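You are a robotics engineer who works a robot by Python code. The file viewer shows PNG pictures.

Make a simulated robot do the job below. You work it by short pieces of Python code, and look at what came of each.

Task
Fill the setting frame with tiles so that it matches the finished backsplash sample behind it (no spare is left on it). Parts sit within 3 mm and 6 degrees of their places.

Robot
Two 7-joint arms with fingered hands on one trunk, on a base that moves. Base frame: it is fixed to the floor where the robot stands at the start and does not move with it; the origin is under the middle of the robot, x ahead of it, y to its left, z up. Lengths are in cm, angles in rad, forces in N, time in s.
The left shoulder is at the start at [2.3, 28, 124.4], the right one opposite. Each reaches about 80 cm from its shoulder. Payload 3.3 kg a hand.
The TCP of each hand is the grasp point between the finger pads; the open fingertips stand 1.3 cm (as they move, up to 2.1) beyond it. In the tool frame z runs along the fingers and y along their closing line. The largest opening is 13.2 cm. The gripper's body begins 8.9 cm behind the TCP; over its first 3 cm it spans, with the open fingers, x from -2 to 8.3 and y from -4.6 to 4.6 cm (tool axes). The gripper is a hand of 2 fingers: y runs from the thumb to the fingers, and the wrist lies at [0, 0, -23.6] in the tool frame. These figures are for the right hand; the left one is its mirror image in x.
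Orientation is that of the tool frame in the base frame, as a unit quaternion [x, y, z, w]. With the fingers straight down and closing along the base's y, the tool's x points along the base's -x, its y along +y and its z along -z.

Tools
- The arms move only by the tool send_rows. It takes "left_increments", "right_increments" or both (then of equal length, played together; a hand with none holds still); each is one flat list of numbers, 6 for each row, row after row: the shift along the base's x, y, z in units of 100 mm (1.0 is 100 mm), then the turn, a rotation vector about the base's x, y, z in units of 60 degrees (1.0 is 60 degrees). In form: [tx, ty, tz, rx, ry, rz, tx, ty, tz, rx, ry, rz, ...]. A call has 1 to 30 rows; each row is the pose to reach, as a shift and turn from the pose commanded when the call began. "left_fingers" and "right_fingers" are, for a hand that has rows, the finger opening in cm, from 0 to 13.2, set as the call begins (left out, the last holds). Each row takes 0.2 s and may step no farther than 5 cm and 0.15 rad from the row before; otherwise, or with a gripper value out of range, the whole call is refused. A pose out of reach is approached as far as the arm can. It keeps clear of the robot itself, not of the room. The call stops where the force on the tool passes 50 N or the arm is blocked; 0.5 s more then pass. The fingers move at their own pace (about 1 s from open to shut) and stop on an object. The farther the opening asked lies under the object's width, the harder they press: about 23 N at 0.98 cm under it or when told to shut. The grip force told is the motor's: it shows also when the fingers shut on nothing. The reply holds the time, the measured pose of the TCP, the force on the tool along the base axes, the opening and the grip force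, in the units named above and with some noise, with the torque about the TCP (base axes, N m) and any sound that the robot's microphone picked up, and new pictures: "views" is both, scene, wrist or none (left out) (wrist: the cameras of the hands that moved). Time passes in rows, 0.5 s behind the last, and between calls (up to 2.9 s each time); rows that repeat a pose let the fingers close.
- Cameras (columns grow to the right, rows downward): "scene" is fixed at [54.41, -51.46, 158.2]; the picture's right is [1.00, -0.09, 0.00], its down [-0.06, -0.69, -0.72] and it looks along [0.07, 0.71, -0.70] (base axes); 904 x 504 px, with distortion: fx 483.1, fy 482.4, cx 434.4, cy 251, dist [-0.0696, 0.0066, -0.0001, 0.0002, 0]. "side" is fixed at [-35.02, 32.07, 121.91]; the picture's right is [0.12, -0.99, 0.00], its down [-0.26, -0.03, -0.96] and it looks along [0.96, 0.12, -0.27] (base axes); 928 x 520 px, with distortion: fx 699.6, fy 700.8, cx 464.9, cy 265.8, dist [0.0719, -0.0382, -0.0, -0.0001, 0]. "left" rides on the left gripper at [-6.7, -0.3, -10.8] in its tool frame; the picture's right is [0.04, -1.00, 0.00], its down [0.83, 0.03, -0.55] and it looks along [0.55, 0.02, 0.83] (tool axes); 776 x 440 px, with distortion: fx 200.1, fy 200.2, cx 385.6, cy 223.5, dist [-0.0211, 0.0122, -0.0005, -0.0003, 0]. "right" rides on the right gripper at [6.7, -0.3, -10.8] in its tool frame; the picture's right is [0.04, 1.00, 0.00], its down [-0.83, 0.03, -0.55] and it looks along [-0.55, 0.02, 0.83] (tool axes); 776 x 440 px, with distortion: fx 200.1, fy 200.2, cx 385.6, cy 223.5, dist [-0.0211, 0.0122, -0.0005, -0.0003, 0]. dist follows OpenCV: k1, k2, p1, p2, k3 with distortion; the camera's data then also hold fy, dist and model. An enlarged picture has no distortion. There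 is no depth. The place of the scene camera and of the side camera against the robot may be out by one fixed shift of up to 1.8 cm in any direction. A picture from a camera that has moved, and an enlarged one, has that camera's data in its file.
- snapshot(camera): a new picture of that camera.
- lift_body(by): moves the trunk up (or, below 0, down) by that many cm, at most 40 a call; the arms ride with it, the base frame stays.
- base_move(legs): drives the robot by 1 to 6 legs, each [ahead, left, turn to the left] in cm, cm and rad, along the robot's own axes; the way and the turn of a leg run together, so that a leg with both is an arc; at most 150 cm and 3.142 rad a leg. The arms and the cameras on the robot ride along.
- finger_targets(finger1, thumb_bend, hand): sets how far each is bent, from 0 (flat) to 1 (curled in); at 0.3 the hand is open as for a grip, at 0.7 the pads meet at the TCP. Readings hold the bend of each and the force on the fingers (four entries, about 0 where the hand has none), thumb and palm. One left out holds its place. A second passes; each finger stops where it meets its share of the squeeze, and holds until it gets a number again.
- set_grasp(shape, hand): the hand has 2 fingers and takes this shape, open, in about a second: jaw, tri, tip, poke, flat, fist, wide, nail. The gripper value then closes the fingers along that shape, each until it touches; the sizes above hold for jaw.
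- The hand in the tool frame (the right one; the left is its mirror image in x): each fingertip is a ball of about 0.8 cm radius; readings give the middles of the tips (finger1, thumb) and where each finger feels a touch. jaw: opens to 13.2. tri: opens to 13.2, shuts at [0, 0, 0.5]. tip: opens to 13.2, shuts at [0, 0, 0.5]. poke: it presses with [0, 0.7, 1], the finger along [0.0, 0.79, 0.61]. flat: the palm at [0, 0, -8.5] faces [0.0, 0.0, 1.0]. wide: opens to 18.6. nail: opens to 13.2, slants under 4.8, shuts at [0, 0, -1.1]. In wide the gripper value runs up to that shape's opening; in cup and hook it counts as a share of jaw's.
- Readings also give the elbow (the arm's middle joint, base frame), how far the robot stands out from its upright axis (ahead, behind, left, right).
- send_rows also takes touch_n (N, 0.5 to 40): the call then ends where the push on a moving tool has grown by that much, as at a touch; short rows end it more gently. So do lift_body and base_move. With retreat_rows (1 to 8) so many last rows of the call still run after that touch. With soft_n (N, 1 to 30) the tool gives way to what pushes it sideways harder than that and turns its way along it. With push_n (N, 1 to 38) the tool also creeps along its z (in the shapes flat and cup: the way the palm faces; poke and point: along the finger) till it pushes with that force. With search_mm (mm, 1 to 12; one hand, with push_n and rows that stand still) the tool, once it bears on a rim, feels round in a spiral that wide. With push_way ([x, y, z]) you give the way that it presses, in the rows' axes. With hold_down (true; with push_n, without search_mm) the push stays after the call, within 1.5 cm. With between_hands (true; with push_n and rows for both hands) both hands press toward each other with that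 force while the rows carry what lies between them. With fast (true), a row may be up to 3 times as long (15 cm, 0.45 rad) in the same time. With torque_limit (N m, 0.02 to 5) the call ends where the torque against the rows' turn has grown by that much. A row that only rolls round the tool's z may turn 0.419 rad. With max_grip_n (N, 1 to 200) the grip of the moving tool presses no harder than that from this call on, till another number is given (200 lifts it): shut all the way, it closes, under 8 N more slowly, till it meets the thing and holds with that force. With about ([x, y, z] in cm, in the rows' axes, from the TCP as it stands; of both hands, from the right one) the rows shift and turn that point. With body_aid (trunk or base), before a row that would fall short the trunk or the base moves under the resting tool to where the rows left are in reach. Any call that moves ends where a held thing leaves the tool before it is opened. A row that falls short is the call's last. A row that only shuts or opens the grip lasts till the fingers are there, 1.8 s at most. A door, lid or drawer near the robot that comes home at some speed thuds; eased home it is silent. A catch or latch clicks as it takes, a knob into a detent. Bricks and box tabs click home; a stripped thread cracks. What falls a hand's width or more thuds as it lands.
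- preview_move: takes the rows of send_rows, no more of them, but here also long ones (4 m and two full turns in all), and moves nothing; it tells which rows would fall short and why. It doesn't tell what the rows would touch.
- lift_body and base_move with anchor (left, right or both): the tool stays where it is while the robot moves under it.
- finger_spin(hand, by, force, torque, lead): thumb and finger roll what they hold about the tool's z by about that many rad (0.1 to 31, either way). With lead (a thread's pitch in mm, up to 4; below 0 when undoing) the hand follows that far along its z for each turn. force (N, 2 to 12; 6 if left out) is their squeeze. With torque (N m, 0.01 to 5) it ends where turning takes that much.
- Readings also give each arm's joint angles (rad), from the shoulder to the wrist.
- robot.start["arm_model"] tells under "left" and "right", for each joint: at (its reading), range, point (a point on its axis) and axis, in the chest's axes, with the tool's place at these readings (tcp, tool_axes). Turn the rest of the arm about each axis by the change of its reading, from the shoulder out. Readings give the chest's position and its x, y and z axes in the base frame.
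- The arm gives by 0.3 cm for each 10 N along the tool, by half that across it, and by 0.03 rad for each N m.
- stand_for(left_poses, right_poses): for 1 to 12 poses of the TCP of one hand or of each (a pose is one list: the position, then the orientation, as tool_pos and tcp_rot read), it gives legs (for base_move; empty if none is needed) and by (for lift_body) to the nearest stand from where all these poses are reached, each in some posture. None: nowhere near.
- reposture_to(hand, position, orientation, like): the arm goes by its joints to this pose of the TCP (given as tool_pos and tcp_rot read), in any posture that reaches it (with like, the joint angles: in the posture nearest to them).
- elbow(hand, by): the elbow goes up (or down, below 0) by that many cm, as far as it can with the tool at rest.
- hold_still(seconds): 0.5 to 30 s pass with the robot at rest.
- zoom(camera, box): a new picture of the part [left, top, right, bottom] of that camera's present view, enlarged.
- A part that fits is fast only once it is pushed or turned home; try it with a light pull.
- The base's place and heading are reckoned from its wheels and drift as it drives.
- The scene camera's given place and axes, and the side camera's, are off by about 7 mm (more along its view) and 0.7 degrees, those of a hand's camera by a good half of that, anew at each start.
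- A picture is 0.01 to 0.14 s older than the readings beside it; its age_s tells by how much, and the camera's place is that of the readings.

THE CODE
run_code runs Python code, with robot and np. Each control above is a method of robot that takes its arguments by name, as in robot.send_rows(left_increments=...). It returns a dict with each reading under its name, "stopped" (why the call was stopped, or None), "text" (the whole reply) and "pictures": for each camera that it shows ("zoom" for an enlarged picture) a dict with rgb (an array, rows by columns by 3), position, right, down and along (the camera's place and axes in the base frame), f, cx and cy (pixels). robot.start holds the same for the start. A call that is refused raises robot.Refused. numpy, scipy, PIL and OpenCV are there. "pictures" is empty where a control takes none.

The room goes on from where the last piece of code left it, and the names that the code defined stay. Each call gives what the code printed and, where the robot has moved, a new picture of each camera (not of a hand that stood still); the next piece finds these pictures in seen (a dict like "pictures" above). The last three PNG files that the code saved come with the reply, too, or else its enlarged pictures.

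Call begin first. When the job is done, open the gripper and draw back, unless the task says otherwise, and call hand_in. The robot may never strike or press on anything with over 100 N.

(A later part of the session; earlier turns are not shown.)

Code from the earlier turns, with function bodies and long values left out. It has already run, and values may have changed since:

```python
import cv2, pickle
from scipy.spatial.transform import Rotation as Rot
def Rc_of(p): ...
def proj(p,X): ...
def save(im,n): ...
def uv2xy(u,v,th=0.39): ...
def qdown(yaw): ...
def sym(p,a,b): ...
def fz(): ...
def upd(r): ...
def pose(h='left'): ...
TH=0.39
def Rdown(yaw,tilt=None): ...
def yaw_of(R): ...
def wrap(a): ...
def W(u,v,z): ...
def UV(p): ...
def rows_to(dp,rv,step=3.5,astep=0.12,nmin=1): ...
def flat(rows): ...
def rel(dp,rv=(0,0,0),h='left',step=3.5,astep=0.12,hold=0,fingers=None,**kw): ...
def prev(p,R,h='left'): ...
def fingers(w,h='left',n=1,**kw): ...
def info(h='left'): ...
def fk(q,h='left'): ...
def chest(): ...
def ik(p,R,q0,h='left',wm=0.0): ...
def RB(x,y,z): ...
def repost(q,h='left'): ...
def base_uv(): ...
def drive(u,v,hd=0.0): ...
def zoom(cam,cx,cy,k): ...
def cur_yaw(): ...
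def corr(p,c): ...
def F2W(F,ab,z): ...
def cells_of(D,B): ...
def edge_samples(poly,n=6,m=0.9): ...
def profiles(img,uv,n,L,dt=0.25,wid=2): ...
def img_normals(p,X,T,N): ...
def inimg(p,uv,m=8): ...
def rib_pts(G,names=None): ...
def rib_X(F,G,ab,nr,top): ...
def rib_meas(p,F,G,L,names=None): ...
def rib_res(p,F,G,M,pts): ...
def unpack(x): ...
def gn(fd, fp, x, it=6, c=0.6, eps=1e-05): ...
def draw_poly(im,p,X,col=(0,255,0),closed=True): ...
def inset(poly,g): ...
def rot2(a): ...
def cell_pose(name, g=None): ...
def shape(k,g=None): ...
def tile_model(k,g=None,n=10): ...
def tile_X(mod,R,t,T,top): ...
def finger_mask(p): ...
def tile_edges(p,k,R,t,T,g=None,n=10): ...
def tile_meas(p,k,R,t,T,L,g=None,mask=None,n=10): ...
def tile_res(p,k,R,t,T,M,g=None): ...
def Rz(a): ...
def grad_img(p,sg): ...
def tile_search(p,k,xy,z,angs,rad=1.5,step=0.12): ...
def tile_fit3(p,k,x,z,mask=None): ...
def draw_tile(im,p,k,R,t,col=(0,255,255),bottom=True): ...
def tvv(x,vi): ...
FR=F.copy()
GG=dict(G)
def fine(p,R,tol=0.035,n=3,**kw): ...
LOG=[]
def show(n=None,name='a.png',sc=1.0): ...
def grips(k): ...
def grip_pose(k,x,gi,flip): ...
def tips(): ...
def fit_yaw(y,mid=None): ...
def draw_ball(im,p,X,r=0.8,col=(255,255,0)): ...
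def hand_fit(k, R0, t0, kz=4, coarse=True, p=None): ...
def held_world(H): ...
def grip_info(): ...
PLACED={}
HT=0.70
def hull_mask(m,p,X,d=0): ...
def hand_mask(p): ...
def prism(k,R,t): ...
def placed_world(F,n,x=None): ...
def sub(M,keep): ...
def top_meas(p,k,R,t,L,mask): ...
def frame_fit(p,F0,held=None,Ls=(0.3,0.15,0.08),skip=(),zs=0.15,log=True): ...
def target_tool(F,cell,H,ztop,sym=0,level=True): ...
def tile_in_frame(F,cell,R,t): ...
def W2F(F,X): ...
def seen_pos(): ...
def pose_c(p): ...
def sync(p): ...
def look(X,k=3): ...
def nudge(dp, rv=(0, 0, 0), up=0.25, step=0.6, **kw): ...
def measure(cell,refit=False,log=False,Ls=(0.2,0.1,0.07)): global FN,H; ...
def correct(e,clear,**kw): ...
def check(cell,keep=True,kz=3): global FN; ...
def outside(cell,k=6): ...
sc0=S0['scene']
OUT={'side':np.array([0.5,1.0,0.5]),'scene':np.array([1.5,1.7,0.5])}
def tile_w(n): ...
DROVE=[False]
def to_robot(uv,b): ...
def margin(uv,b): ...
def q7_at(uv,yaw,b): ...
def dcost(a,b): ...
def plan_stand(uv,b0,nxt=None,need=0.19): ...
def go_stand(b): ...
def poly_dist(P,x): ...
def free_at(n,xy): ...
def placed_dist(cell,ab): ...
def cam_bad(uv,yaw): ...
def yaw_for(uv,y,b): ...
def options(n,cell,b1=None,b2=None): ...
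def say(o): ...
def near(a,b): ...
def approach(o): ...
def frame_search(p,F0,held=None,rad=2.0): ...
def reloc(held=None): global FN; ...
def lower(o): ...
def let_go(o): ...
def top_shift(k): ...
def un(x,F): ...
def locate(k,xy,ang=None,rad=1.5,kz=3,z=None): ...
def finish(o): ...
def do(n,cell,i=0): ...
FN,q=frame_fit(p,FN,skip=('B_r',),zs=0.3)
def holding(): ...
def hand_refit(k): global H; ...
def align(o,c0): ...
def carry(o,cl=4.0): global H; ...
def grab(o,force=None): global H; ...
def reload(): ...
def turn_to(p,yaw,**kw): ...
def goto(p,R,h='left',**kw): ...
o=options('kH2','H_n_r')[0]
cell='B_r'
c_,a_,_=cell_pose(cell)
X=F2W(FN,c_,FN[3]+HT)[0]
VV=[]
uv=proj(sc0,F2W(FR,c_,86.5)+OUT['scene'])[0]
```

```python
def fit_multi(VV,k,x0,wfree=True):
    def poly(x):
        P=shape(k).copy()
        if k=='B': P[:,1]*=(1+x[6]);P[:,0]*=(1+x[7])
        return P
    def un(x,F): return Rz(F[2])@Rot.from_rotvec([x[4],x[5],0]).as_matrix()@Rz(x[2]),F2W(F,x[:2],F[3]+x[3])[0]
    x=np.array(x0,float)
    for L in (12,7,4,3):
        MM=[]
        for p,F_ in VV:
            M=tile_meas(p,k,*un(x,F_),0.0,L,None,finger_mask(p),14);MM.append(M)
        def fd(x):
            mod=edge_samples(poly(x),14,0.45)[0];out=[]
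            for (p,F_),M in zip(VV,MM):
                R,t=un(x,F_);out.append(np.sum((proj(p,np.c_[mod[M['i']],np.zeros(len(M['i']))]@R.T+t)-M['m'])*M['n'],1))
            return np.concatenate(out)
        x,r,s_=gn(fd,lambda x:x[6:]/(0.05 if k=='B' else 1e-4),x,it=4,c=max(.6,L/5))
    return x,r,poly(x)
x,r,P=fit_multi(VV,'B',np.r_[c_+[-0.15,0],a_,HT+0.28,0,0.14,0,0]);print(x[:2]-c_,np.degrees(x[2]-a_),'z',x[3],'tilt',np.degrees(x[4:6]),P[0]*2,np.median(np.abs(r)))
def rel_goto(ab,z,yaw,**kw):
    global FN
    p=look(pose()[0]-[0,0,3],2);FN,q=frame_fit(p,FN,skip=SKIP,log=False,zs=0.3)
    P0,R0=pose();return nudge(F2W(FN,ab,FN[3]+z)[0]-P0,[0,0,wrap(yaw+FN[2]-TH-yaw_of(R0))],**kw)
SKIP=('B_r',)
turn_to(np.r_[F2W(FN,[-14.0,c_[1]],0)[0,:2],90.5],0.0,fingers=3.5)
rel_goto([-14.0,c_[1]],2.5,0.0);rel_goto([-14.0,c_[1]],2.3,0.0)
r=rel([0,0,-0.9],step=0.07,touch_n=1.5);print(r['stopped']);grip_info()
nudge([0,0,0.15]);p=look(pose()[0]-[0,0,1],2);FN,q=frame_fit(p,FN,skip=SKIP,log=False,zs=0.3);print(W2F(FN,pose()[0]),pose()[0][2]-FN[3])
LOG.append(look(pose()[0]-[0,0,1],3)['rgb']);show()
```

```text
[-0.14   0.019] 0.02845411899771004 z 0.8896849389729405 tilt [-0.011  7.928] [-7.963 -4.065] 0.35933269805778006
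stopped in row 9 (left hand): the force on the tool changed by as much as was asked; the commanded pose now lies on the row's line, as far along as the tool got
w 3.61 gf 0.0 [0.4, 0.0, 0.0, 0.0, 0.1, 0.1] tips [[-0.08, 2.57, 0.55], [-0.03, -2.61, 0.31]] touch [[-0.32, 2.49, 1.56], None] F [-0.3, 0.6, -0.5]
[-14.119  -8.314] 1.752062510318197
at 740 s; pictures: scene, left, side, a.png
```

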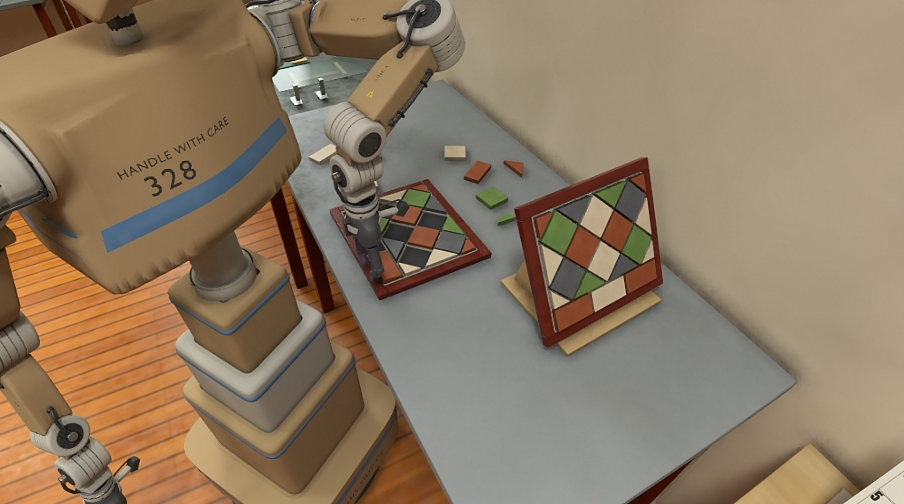

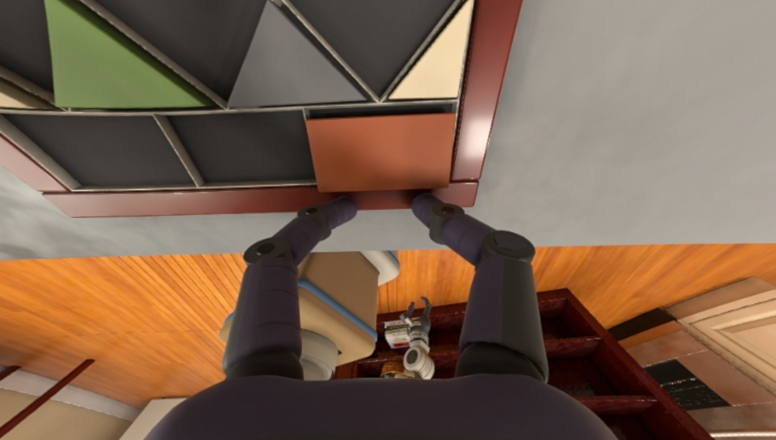

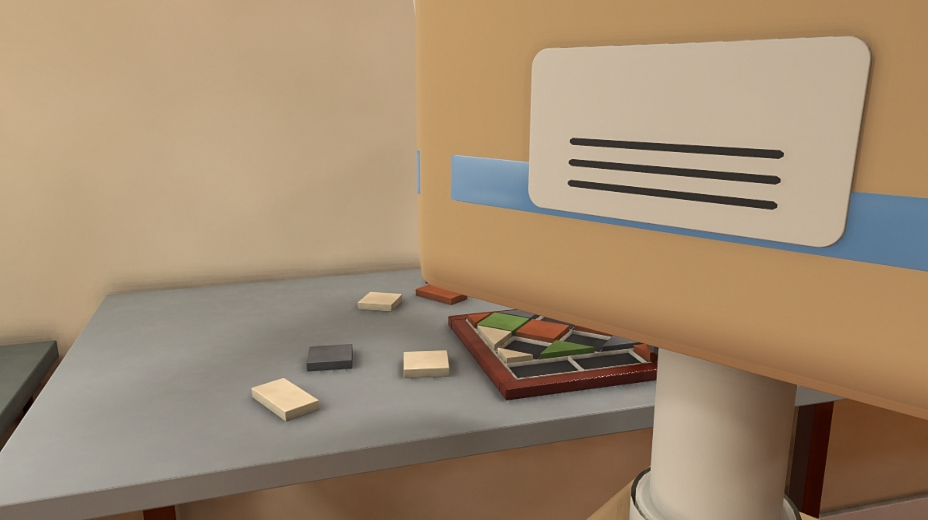

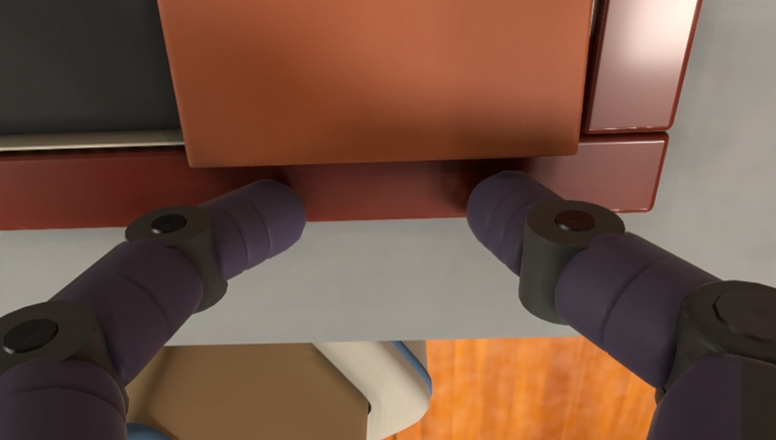

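```python
d=np.r_[rot2(FN[2])@[1.0,0],0]
r=rel(d,step=0.06,touch_n=3);print(r['stopped'],r['text'][r['text'].index('sound'):][:100] if 'sound' in r['text'] else '');grip_info()
p=look(pose()[0]-[0,0,1],2);FN,q=frame_fit(p,FN,skip=SKIP,log=False,zs=0.3);print(W2F(FN,pose()[0]))
rel(-0.3*d+[0,0,3],step=1)
def survey(cell,yaws=(0.0,1.57,3.0),kz=4):
    k=cell[0];c_,a_,_=cell_pose(cell);keep=PLACED.pop(cell,None);VV=[]
    for yaw in yaws:
        d=-2.5*np.array([np.cos(yaw),np.sin(yaw)]);X=F2W(FN,c_,FN[3]+HT)[0]
        turn_to(np.r_[F2W(FN,c_+d,0)[0,:2],91.0],yaw,fingers=12.5)
        p=look(X,2);F_,q=frame_fit(p,FN,skip=(cell,),log=False,zs=0.3);VV.append((look(X,kz),F_))
    x,r,P=fit_multi(VV,k,np.r_[c_,a_,HT,0,0,0,0])
    print(cell,'off',x[:2]-c_,'deg %.2f z %.2f'%(np.degrees(x[2]-a_),x[3]),'tilt',np.degrees(x[4:6]),P[0]*2,'med %.2f'%np.median(np.abs(r)))
    PLACED[cell]=x[:3]
    for p,F_ in VV:
        im=p['rgb'].copy();draw_tile(im,p,k,*placed_world(F_,cell),bottom=False);LOG.append(im)
    return x
survey('B_r');uv=proj(sc0,F2W(FR,c_,86.5)+OUT['scene'])[0];LOG.append(zoom('scene',uv[0],uv[1],6)['rgb']);show(sc=0.75)
```

```text
None 
w 3.58 gf 0.0 [0.3, 0.0, 0.1, 0.0, 0.4, 0.0] tips [[-0.01, 2.57, 0.54], [-0.03, -2.61, 0.31]] touch [[-0.65, 2.7, 0.94], [-0.66, -2.67, 1.04]] F [-0.4, 0.1, 0.6]
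[-13.054  -8.442]
B_r off [0.051 0.075] deg 0.14 z 0.64 tilt [-0.926 -1.742] [-7.935 -4.251] med 0.59
at 752 s; pictures: scene, left, side, a.png
```

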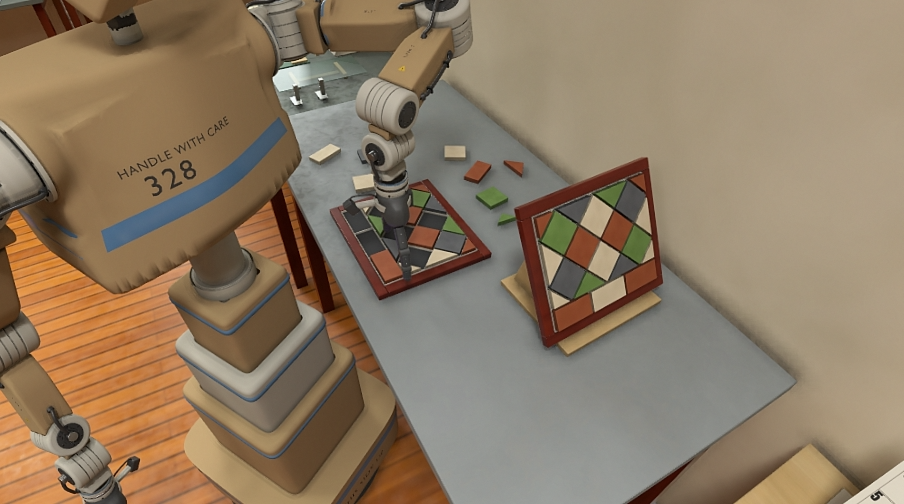

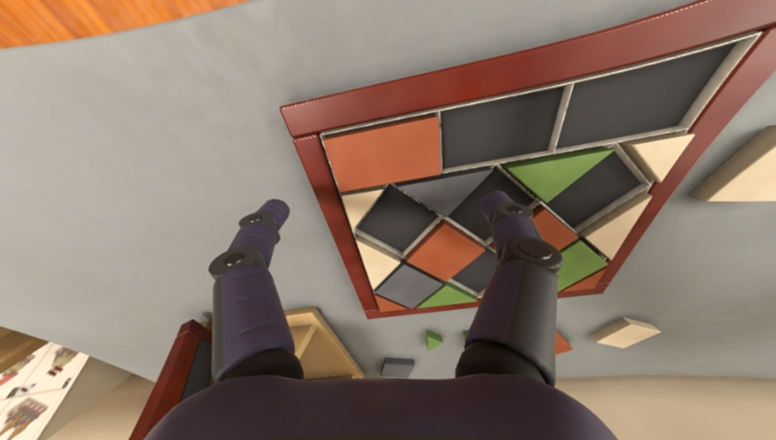

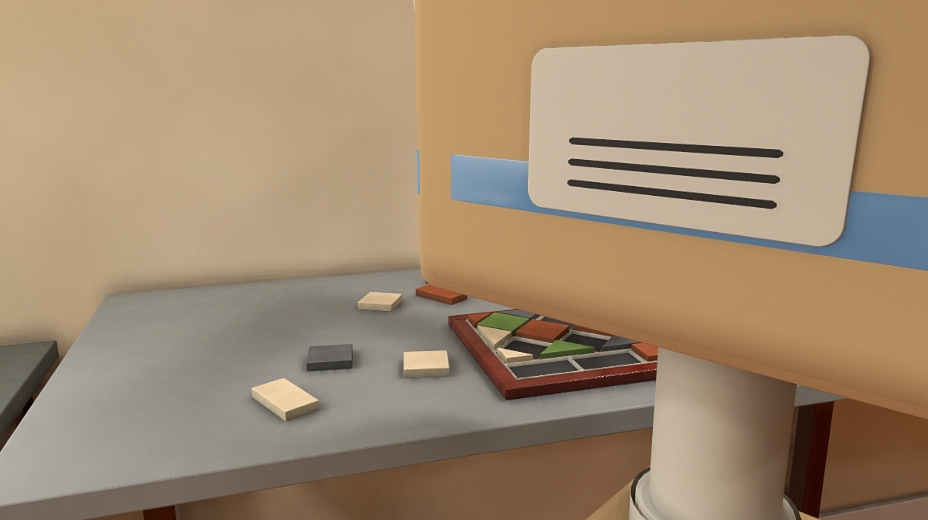

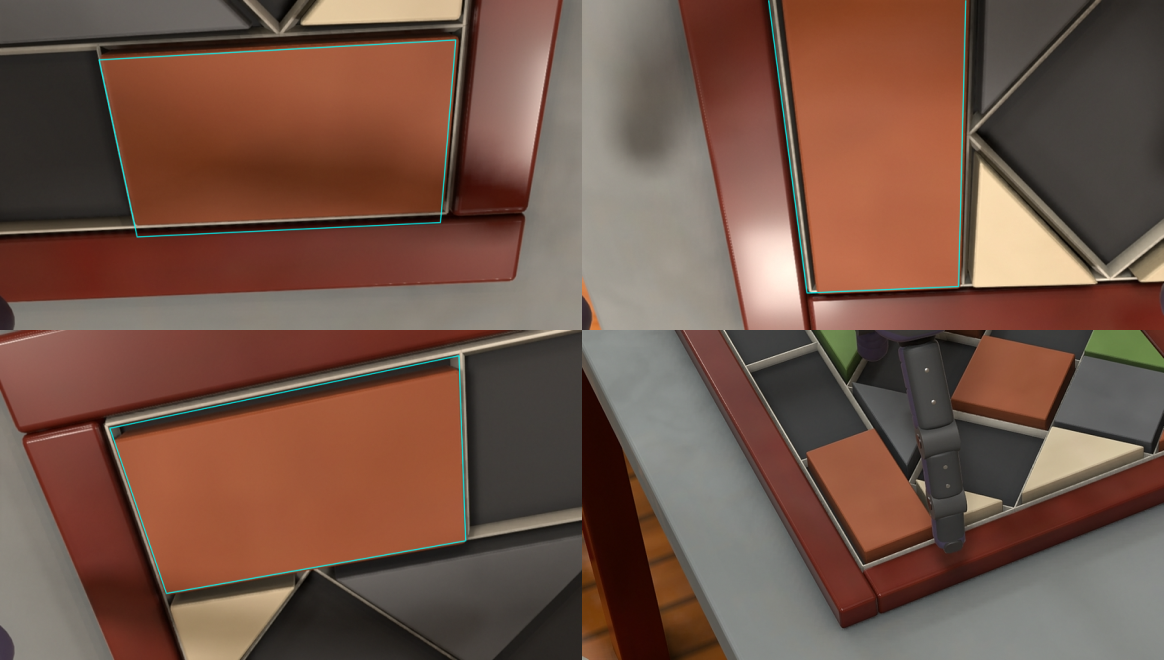

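```python
cell='B_r';c_,a_,_=cell_pose(cell);PLACED.pop(cell)
def cross_profile(p,F,b,a0,a1,z):
    aa=np.arange(a0,a1,0.01);out=0
    for db in np.linspace(-0.8,0.8,9):
        uv=proj(p,F2W(F,np.c_[aa,np.full(len(aa),b+db)],F[3]+z)).astype(np.float32)
        out=out+cv2.remap(p['rgb'].astype(np.float32),uv[None,:,0],uv[None,:,1],cv2.INTER_LINEAR)[0]
    return aa,out/9
# camera straight above the bar's long axis, looking along it
turn_to(np.r_[F2W(FN,[-10.6,-4.5],0)[0,:2],91.0],1.57,fingers=12.5)
X=F2W(FN,[-10.6,-4.5],86.5)[0];p=look(X,2);F_,q=frame_fit(p,FN,skip=(cell,),log=False,zs=0.3);p=look(X,3.2);print(q,W2F(F_,p['position']),p['position'][2]-F_[3])
aa,pr=cross_profile(p,F_,-6.0,-13.3,-7.9,HT);red=pr[:,0]-pr[:,1];m=np.where((red>40)&(pr[:,1]>62))[0];print('bar top from',aa[m[0]],'to',aa[m[-1]])
aa,pr=cross_profile(p,F_,-2.0,-13.3,-7.9,0.05);g_=pr.mean(1)
for lo,hi in((-13.1,-12.4),(-8.7,-8.2)):
    s_=(aa>lo)&(aa<hi);print('rib ridge at',aa[s_][g_[s_].argmax()])
im=p['rgb'].copy();save(cv2.resize(im,None,fx=1.5,fy=1.5,interpolation=cv2.INTER_CUBIC),'a.png')
```

```text
(134, 0.917910447761194, 0.3503496328668023) [-10.189   1.653] 15.311433232191831
bar top from -12.510000000000018 to -8.560000000000102
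rib ridge at -12.800000000000011
rib ridge at -8.390000000000105
at 755 s; pictures: scene, left, side, a.png
```

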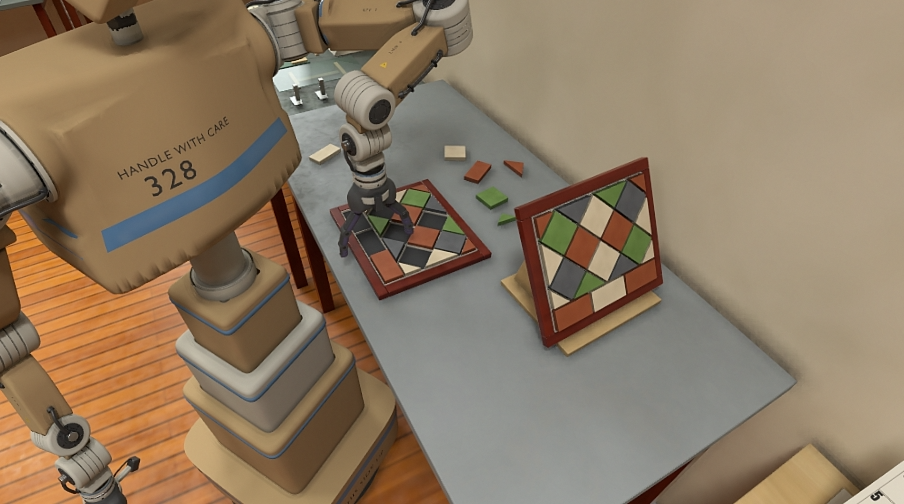

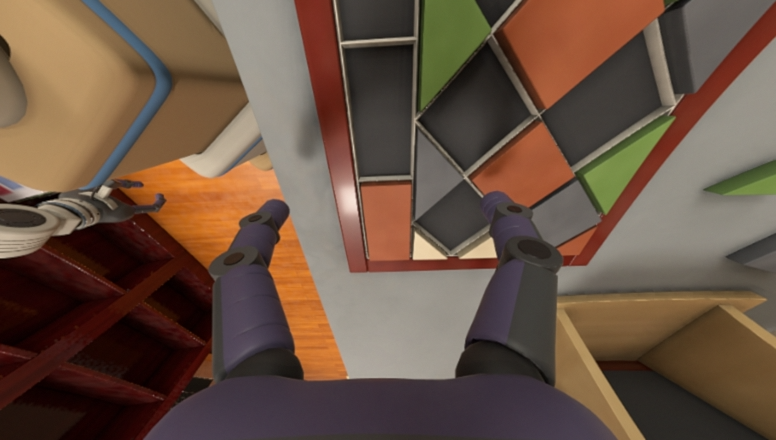

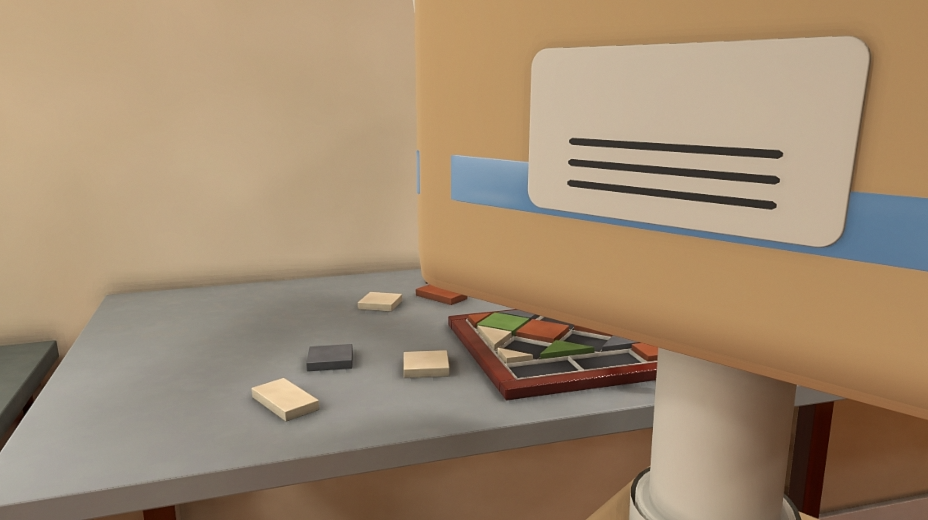

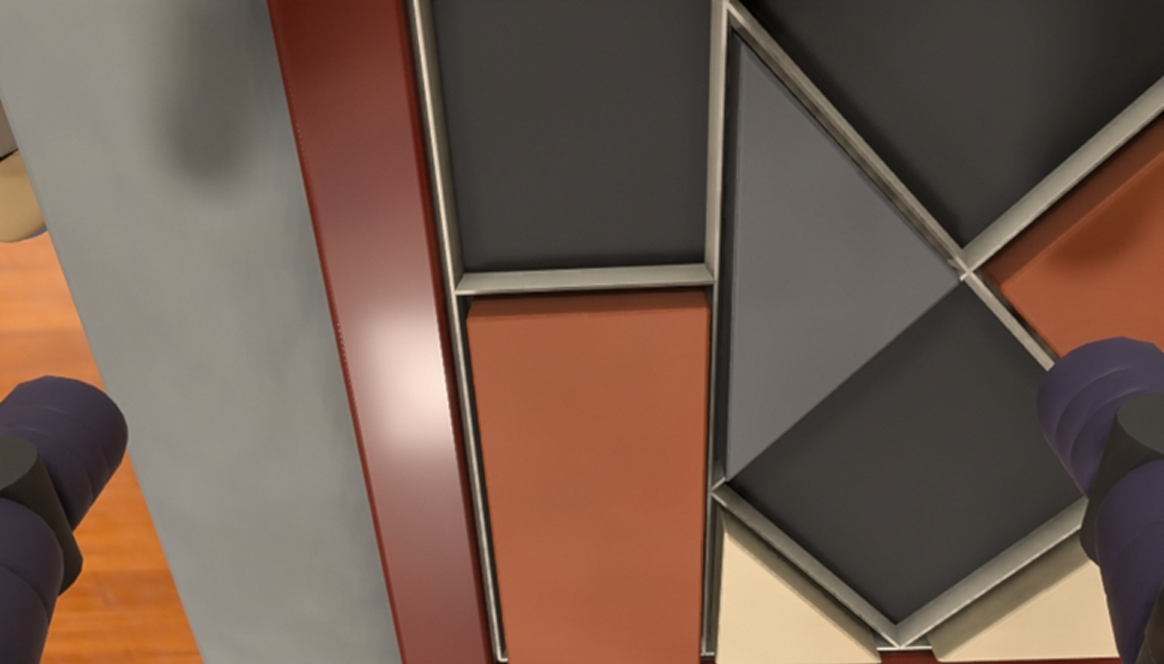

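```python
print('bar model before',shape('B')[0]*2)
lib6=open('lib6.py').read().replace("CELLS=cells_of(8.4,4.7)","CELLS=cells_of(GG['D'],GG['B'])");open('lib6.py','w').write(lib6)
CELLS=cells_of(GG['D'],GG['B']);print('after',shape('B')[0]*2)
LOG.clear();survey('B_r');show(sc=0.5)
```

```text
bar model before [-7.9 -4.2]
after [-7.886 -3.904]
B_r off [0.062 0.066] deg 0.22 z 0.79 tilt [-0.873  0.622] [-7.844 -3.888] med 0.36
at 765 s; pictures: scene, left, side, a.png
```

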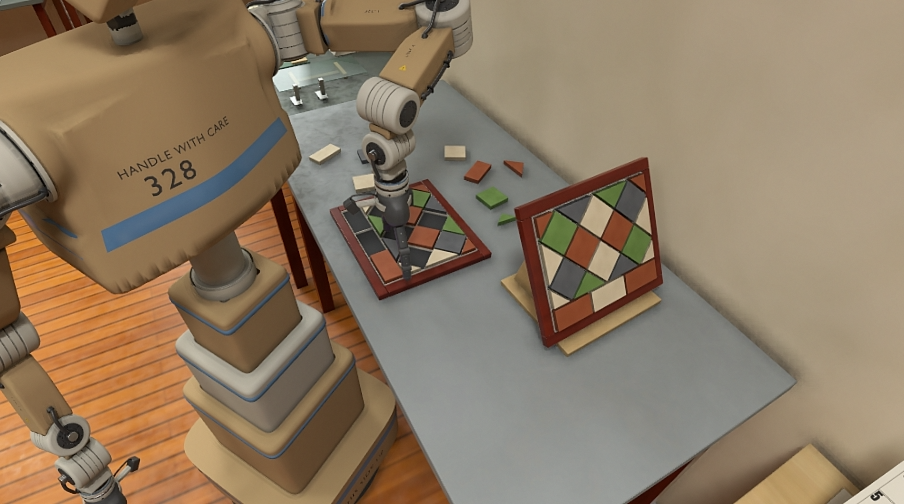

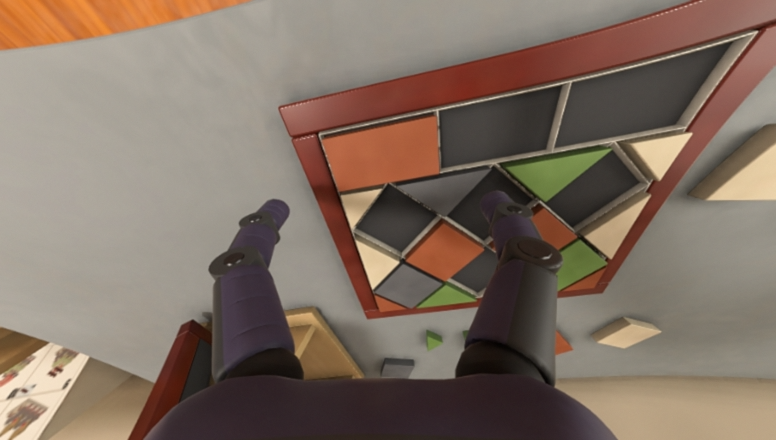

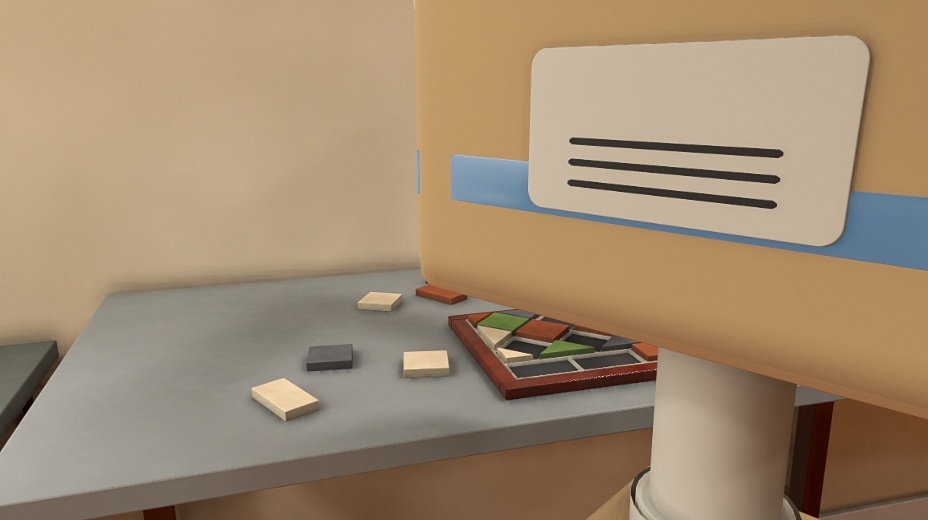

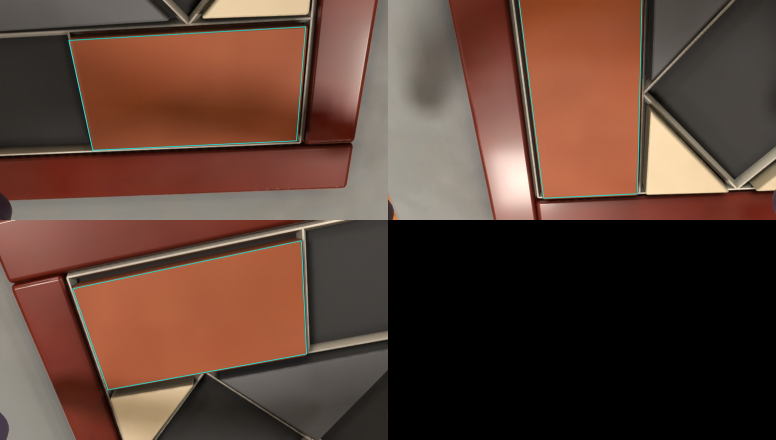

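```python
for o_ in options('tB1','B_l')[:3]: say(o_)
do('tB1','B_l');show(sc=0.6)
```

```text
tB1 B_l cost 0.10 gi 1 yaw 2.16 -> 0.00 free 4.2 pd [2.58 2.48] q7 [-0.  -0.6] b1 [22.   8.  -0.7] 0.19 b2 [22.  20.  -0.7]
tB1 B_l cost 0.71 gi 1 yaw 2.16 -> 3.15 free 4.2 pd [2.48 2.58] q7 [-0.   2.5] b1 [22.   8.  -0.7] 0.19 b2 [22.  20.  -0.7]
tB1 B_l cost 1.45 gi 0 yaw 3.73 -> 1.58 free 3.5 pd [5.21 0.68] q7 [1.6 0.9] b1 [22.   8.  -0.7] 0.19 b2 [22.  20.  -0.7]
tB1 B_l cost 0.10 gi 1 yaw 2.16 -> 0.00 free 4.2 pd [2.58 2.48] q7 [-0.  -0.6] b1 [22.   8.  -0.7] 0.19 b2 [22.  20.  -0.7]
drove to [22.573  7.912 -0.698] 
locate B [86.267 16.785] z 86.01 ang 0.593 q 0.98 0.012
locate B [86.234 16.763] z 85.95 ang 0.594 q 1.00 0.010
locate B [86.32  16.707] z 85.87 ang 0.595 q 1.00 0.011
grip off (tool) [-0.026 -0.114] top at tool z 0.44 [[0.24, 6.07, 1.39], None]
w 7.41 gf 5.9 [5.3, 0.0, 0.0, 0.0, 5.3, 0.1] tips [[0.04, 4.38, 0.48], [0.02, -4.79, 0.46]] touch [[0.04, 3.91, 0.49], [0.04, -4.03, 0.45]] F [0.0, 0.1, -1.6]
held B t(tool) [-0.052 -0.141  0.449] tilt(tool) deg [0.  1.9 0. ] dyaw 0.002 q 0.83 0.004
drove to [21.737 20.03  -0.7  ] 
reloc shift [ 0.215  0.116  0.004 -0.032] (204, 0.9509803921568627, 0.3452488082892804)
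  in-hand shift [ 0.041 -0.025] 0.7 deg q 0.71
  err a,b,deg,clear [-0.053  0.012 -0.317  2.238] fit 99 0.95
  err a,b,deg,clear [0.066 0.036 0.127 0.522] fit 86 0.91
  err a,b,deg,clear [0.065 0.002 0.158 0.355] fit 82 0.87
  err a,b,deg,clear [-0.048 -0.077 -0.336  0.524] fit 84 0.82
  err a,b,deg,clear [-0.007  0.024  0.154  0.371] fit 85 0.89
touch True [6.6, 0.1, 0.1, 0.0, 5.5, 0.0] [0.1, -0.2, -0.4]
  in-hand shift [-0.    -0.027] -0.0 deg q 0.79
  err a,b,deg,clear [0.006 0.044 0.121 0.117] fit 82 0.89
check B_l a,b,deg [-0.029 -0.008  0.427] q 0.98 med 0.016
at 806 s; pictures: scene, right, left, side, a.png
```

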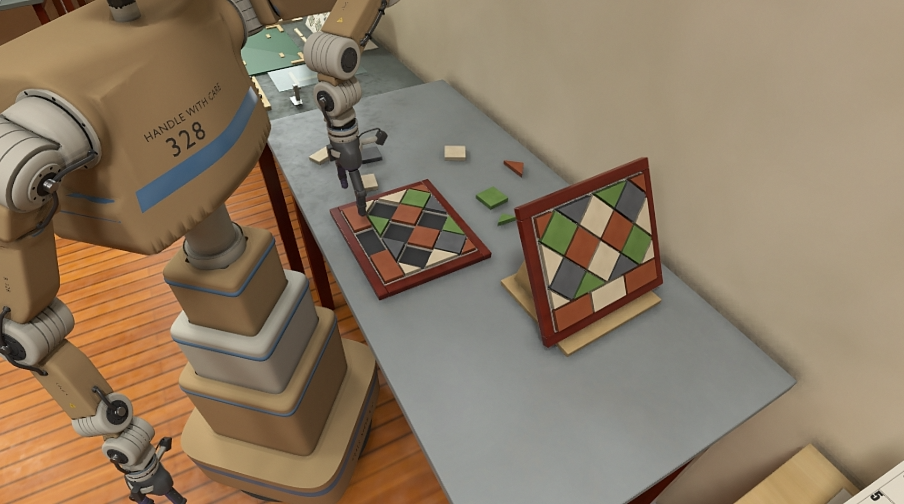

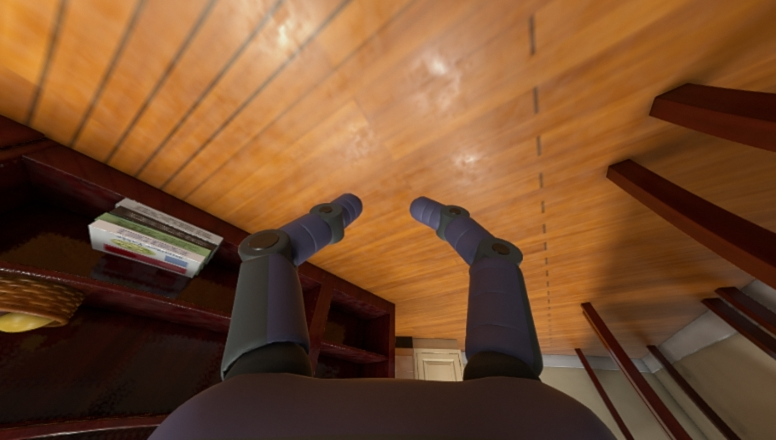

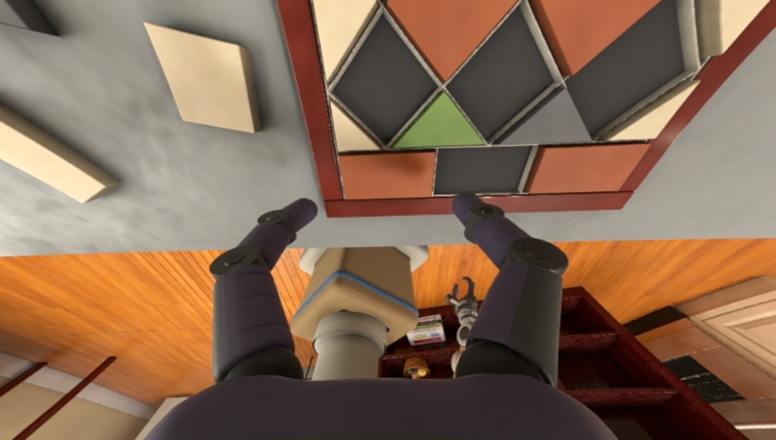

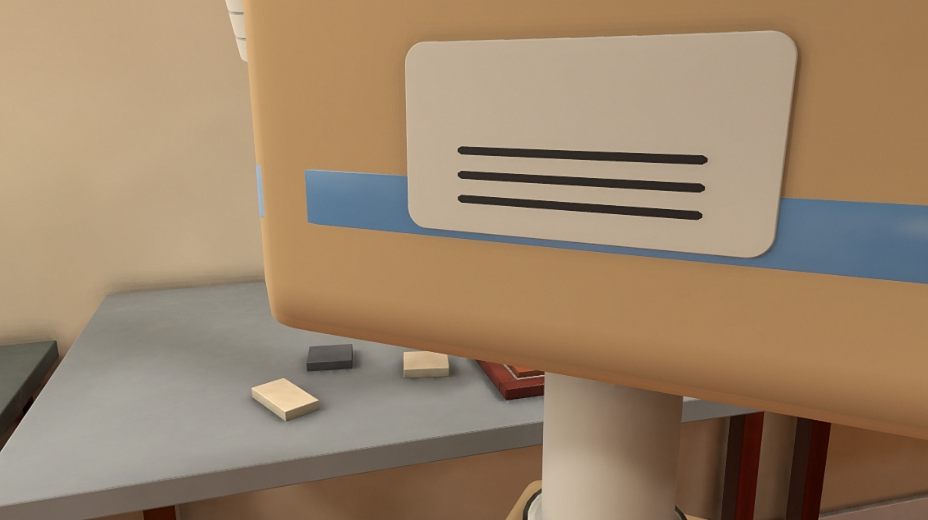

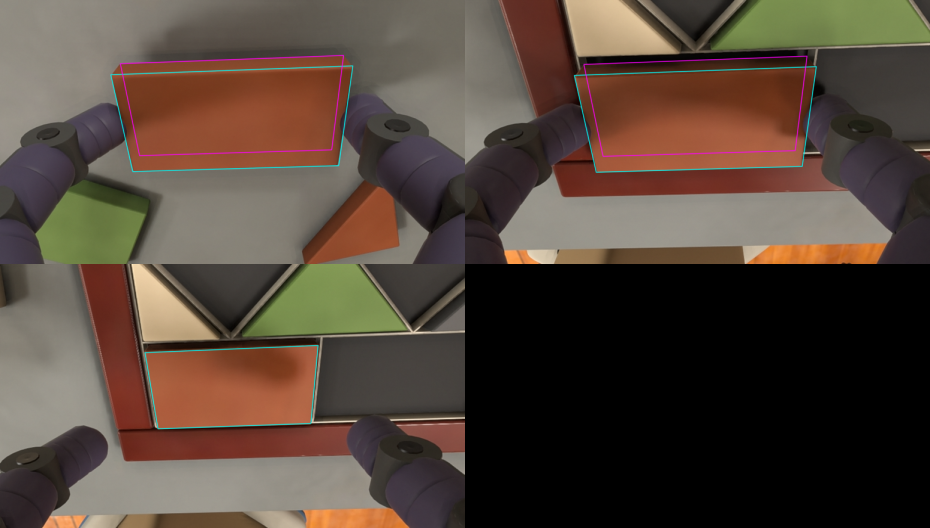

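```python
for o_ in options('cB','B_m')[:3]: say(o_)
do('cB','B_m');show(sc=0.6)
```

```text
cB B_m cost 1.48 gi 0 yaw 0.46 -> 1.58 free 5.9 pd [4.47 0.65] q7 [-1.3  0.2] b1 [22. 20.  0.] 0.32 b2 [22. -1.  0.]
cB B_m cost 1.55 gi 0 yaw 3.60 -> 1.58 free 5.9 pd [4.47 0.65] q7 [1.9 0.2] b1 [22. 20.  0.] 0.32 b2 [22. -1.  0.]
cB B_m cost 5.65 gi 1 yaw 2.03 -> 0.01 free 6.3 pd [-0.31 -0.37] q7 [ 0.3 -1.4] b1 [22. 20.  0.] 0.32 b2 [22. -1.  0.]
cB B_m cost 1.48 gi 0 yaw 0.46 -> 1.58 free 5.9 pd [4.47 0.65] q7 [-1.3  0.2] b1 [22. 20.  0.] 0.32 b2 [22. -1.  0.]
drove to [21.92  19.684 -0.002] 
locate B [54.499 42.635] z 85.96 ang 0.456 q 0.94 0.015
locate B [54.522 42.615] z 86.03 ang 0.453 q 0.80 0.011
locate B [54.657 42.666] z 86.21 ang 0.452 q 0.60 0.002
grip off (tool) [-0.156  0.038] top at tool z 0.29 [[-0.24, 3.8, 1.37], None]
locate B [54.522 42.481] z 86.00 ang 0.457 q 0.88 0.006
grip off (tool) [0.157 0.018] top at tool z 0.51 [[-0.06, 3.81, 1.41], None]
locate B [54.624 42.605] z 86.09 ang 0.450 q 0.60 0.002
grip off (tool) [-0.168 -0.019] top at tool z 0.33 [[-0.22, 3.85, 1.44], None]
w 3.59 gf 5.8 [5.3, 0.0, 0.0, 0.0, 5.3, 0.1] tips [[-0.03, 2.72, 0.53], [0.04, -2.46, 0.53]] touch [[0.0, 2.22, 0.5], [0.0, -1.71, 0.5]] F [0.5, 0.5, -0.3]
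held B t(tool) [-0.024  0.234  0.478] tilt(tool) deg [ 0.  0. -0.] dyaw 0.002 q 0.74 0.002
drove to [22.342 -0.751 -0.004] 
reloc shift [0.198 0.138 0.001 0.063] (217, 0.9585253456221198, 0.3157498883830069)
  in-hand shift [ 0.019 -0.007] 0.0 deg q 0.77
  err a,b,deg,clear [0.016 0.045 0.09  2.157] fit 158 0.90
  err a,b,deg,clear [ 0.033 -0.039  0.05   1.177] fit 149 0.87
touch False [5.6, 0.0, 0.0, 0.1, 6.5, 0.0] [0.1, -0.3, 0.5]
  in-hand shift [ 0.012 -0.012] -0.2 deg q 0.89
  err a,b,deg,clear [0.012 0.012 0.009 0.208] fit 131 0.83
check B_m a,b,deg [ 0.022 -0.06   0.061] q 0.64 med 0.014
at 841 s; pictures: scene, right, left, side, a.png
```

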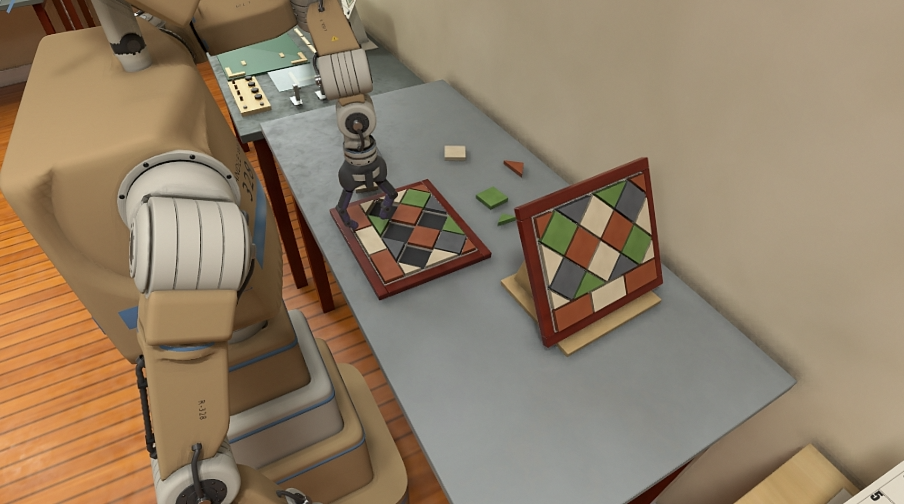

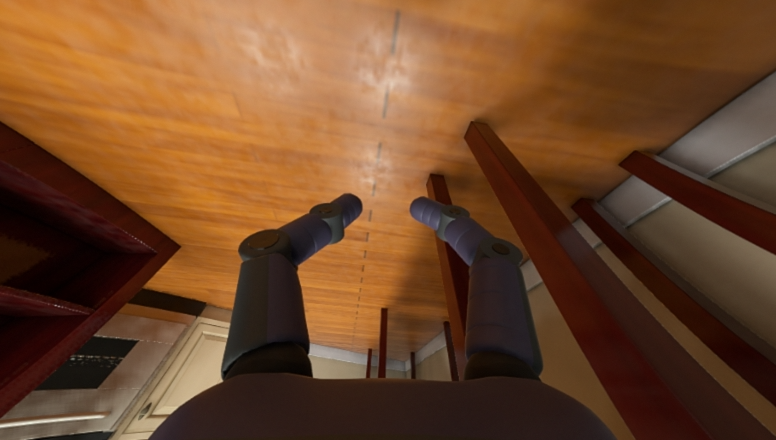

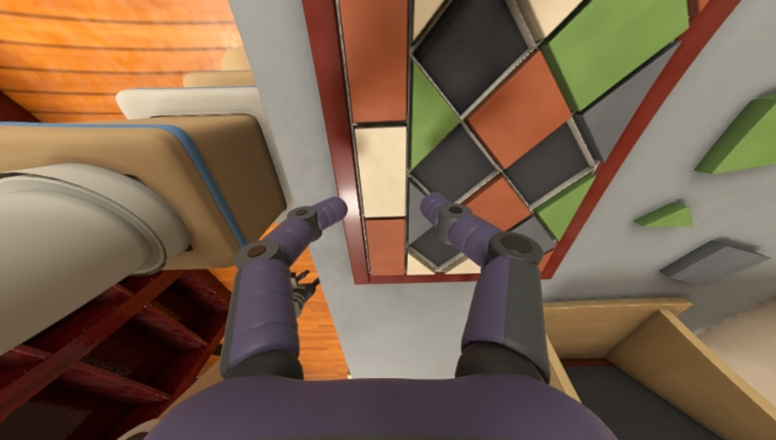

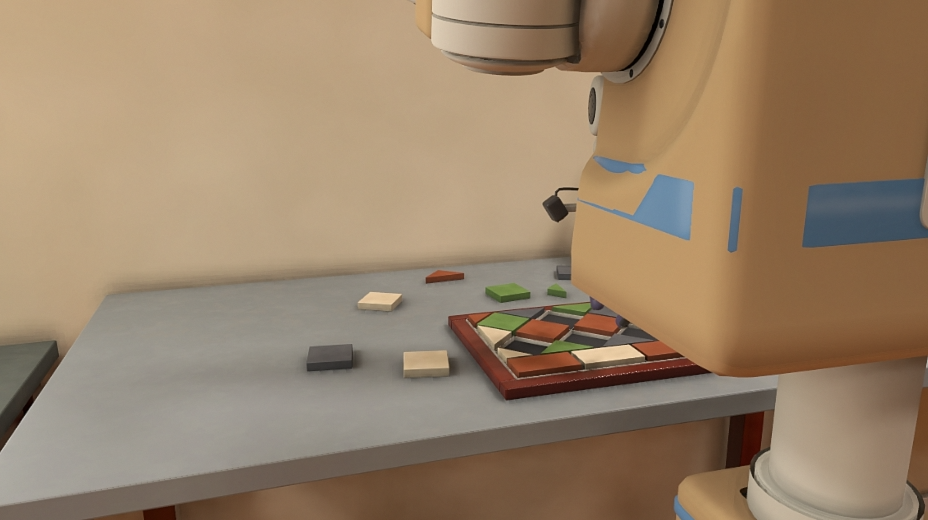

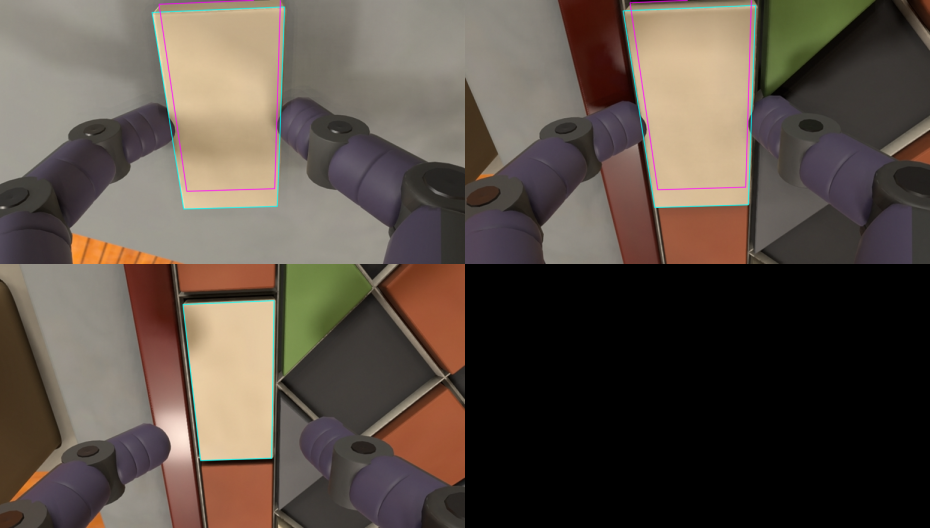

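```python
go_stand(np.array([22,-10,-0.1]))
def take_views(spec,z=94.0):
    global FN
    VV=[]
    for ab,yaw in spec:
        turn_to(np.r_[F2W(FN,ab,0)[0,:2],z],yaw,fingers=13.2)
        if DROVE[0]: reloc()
        X=F2W(FN,np.array(ab)+0.5*np.array([np.cos(yaw),np.sin(yaw)]),86.9)[0]
        p=look(X,2);F_,q=frame_fit(p,FN,log=False,zs=0.3);FN=F_
        VV.append([p,F_,hand_mask(p)|finger_mask(p)]);print(ab,yaw,q)
    return VV
def fit_tile_views(VV,cell,x0):
    k=cell[0];x=np.array(x0,float)
    def un(x,F): return Rz(F[2])@Rot.from_rotvec([x[4],x[5],0]).as_matrix()@Rz(x[2]),F2W(F,x[:2],F[3]+x[3])[0]
    for L in (6,4,2.5):
        MM=[]
        for p,F_,m in VV:
            R,t=un(x,F_)
            if ((t-p['position'])@Rc_of(p))[2]<8 or np.linalg.norm(t-p['position'])>26: continue
            M=top_meas(p,k,R,t,L,m)
            if len(M['i'])>4: MM.append((p,F_,M))
        x,r,s_=gn(lambda x:np.concatenate([tile_res(p,k,*un(x,F_),0.0,M) for p,F_,M in MM]),lambda x:np.r_[(x[3]-HT)/0.5,x[4:6]/0.2],x,it=4,c=max(.5,L/5))
    return x,r,len(MM)
def report(VV,it=2):
    for i in range(it):
        out={}
        for cell in PLACED: out[cell]=fit_tile_views(VV,cell,np.r_[PLACED[cell],HT,0,0])
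        if i<it-1:
            for cell,(x,r,n) in out.items(): PLACED[cell]=x[:3]
            for v in VV: v[1]=frame_fit(v[0],v[1],log=False,zs=0.3,Ls=(0.15,0.08))[0] if False else v[1]
    for cell,(x,r,n) in out.items():
        c_,a_,_=cell_pose(cell);print('%-6s off mm %5.1f %5.1f  turn %5.1f deg  top %.2f  tilt %4.1f deg  views %d med %.2f'%(cell,*(10*(x[:2]-c_)),np.degrees(x[2]-a_),x[3],np.degrees(np.hypot(x[4],x[5])),n,np.median(np.abs(r))))
    return out
spec=[((3,6),0.0),((-7,6),0.0),((-7,-6),0.0),((3,-6),0.0),((-2,-6),1.57),((-2,6),1.57),((3,6),3.14),((-6,6),3.14),((-6,-6),3.14),((3,-6),3.14),((-2,3),4.2)]
VV=take_views(spec);out=report(VV,1);LOG.clear()
```

```text
drove to [ 21.533 -10.084  -0.099] 
reloc shift [ 0.015 -0.048  0.001  0.072] (423, 0.950354609929078, 0.2515503039263763)
(3, 6) 0.0 (359, 0.9498607242339833, 0.279325166776755)
(-7, 6) 0.0 (246, 0.9227642276422764, 0.2808726737097232)
(-7, -6) 0.0 (251, 0.8924302788844621, 0.3229695204342834)
(3, -6) 0.0 (348, 0.9310344827586207, 0.30132298958942316)
(-2, -6) 1.57 (273, 0.9084249084249084, 0.25228984744836874)
(-2, 6) 1.57 (373, 0.9329758713136729, 0.3305950596696124)
(3, 6) 3.14 (246, 0.9634146341463414, 0.3436771321085139)
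(-6, 6) 3.14 (373, 0.9115281501340483, 0.3907407003779182)
(-6, -6) 3.14 (377, 0.9204244031830239, 0.3081257068165756)
(3, -6) 3.14 (234, 0.9529914529914529, 0.27087346211962804)
(-2, 3) 4.2 (334, 0.8982035928143712, 0.31462134155251986)
C_f_l  off mm  -0.6  -0.3  turn  -0.7 deg  top 0.72  tilt  2.3 deg  views 4 med 0.29
C_f_r  off mm  -1.3  -0.3  turn  -0.1 deg  top 0.72  tilt  4.4 deg  views 3 med 0.35
S_m_r  off mm  -0.6  -0.2  turn   0.2 deg  top 0.73  tilt  0.8 deg  views 11 med 0.30
S_m_l  off mm  -0.6   0.1  turn   0.0 deg  top 0.72  tilt  0.6 deg  views 11 med 0.28
C_n_r  off mm  -0.2   0.0  turn  -0.2 deg  top 0.71  tilt  5.2 deg  views 6 med 0.40
C_n_l  off mm  -0.4  -0.1  turn  -0.7 deg  top 0.67  tilt  4.0 deg  views 7 med 0.36
S_f_l  off mm   0.1  -0.2  turn  -0.3 deg  top 0.72  tilt  0.7 deg  views 7 med 0.29
S_f_r  off mm  -0.0  -0.2  turn  -0.1 deg  top 0.70  tilt  1.0 deg  views 7 med 0.28
H_r    off mm   0.2   0.2  turn   0.3 deg  top 0.73  tilt  2.5 deg  views 7 med 0.42
H_l    off mm   0.3  -0.7  turn   0.5 deg  top 0.74  tilt  2.3 deg  views 6 med 0.38
H_f_l  off mm  -0.2   0.6  turn  -0.5 deg  top 0.70  tilt  1.6 deg  views 6 med 0.32
H_f_r  off mm  -1.0  -0.0  turn -360.2 deg  top 0.71  tilt  2.0 deg  views 7 med 0.31
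H_n_l  off mm   0.7   0.2  turn   0.5 deg  top 0.72  tilt  1.0 deg  views 8 med 0.48
H_n_r  off mm  -0.2   0.8  turn   0.5 deg  top 0.72  tilt  1.0 deg  views 9 med 0.28
B_r    off mm   0.7   0.6  turn   0.2 deg  top 0.71  tilt  1.1 deg  views 5 med 0.25
B_l    off mm   0.1  -0.1  turn   0.1 deg  top 0.72  tilt  2.0 deg  views 6 med 0.30
B_m    off mm   0.9  -0.2  turn   0.2 deg  top 0.75  tilt  1.7 deg  views 7 med 0.35
at 867 s; pictures: scene, right, left, side, 1077_zoom.png, 1079_zoom.png, 1081_zoom.png
```

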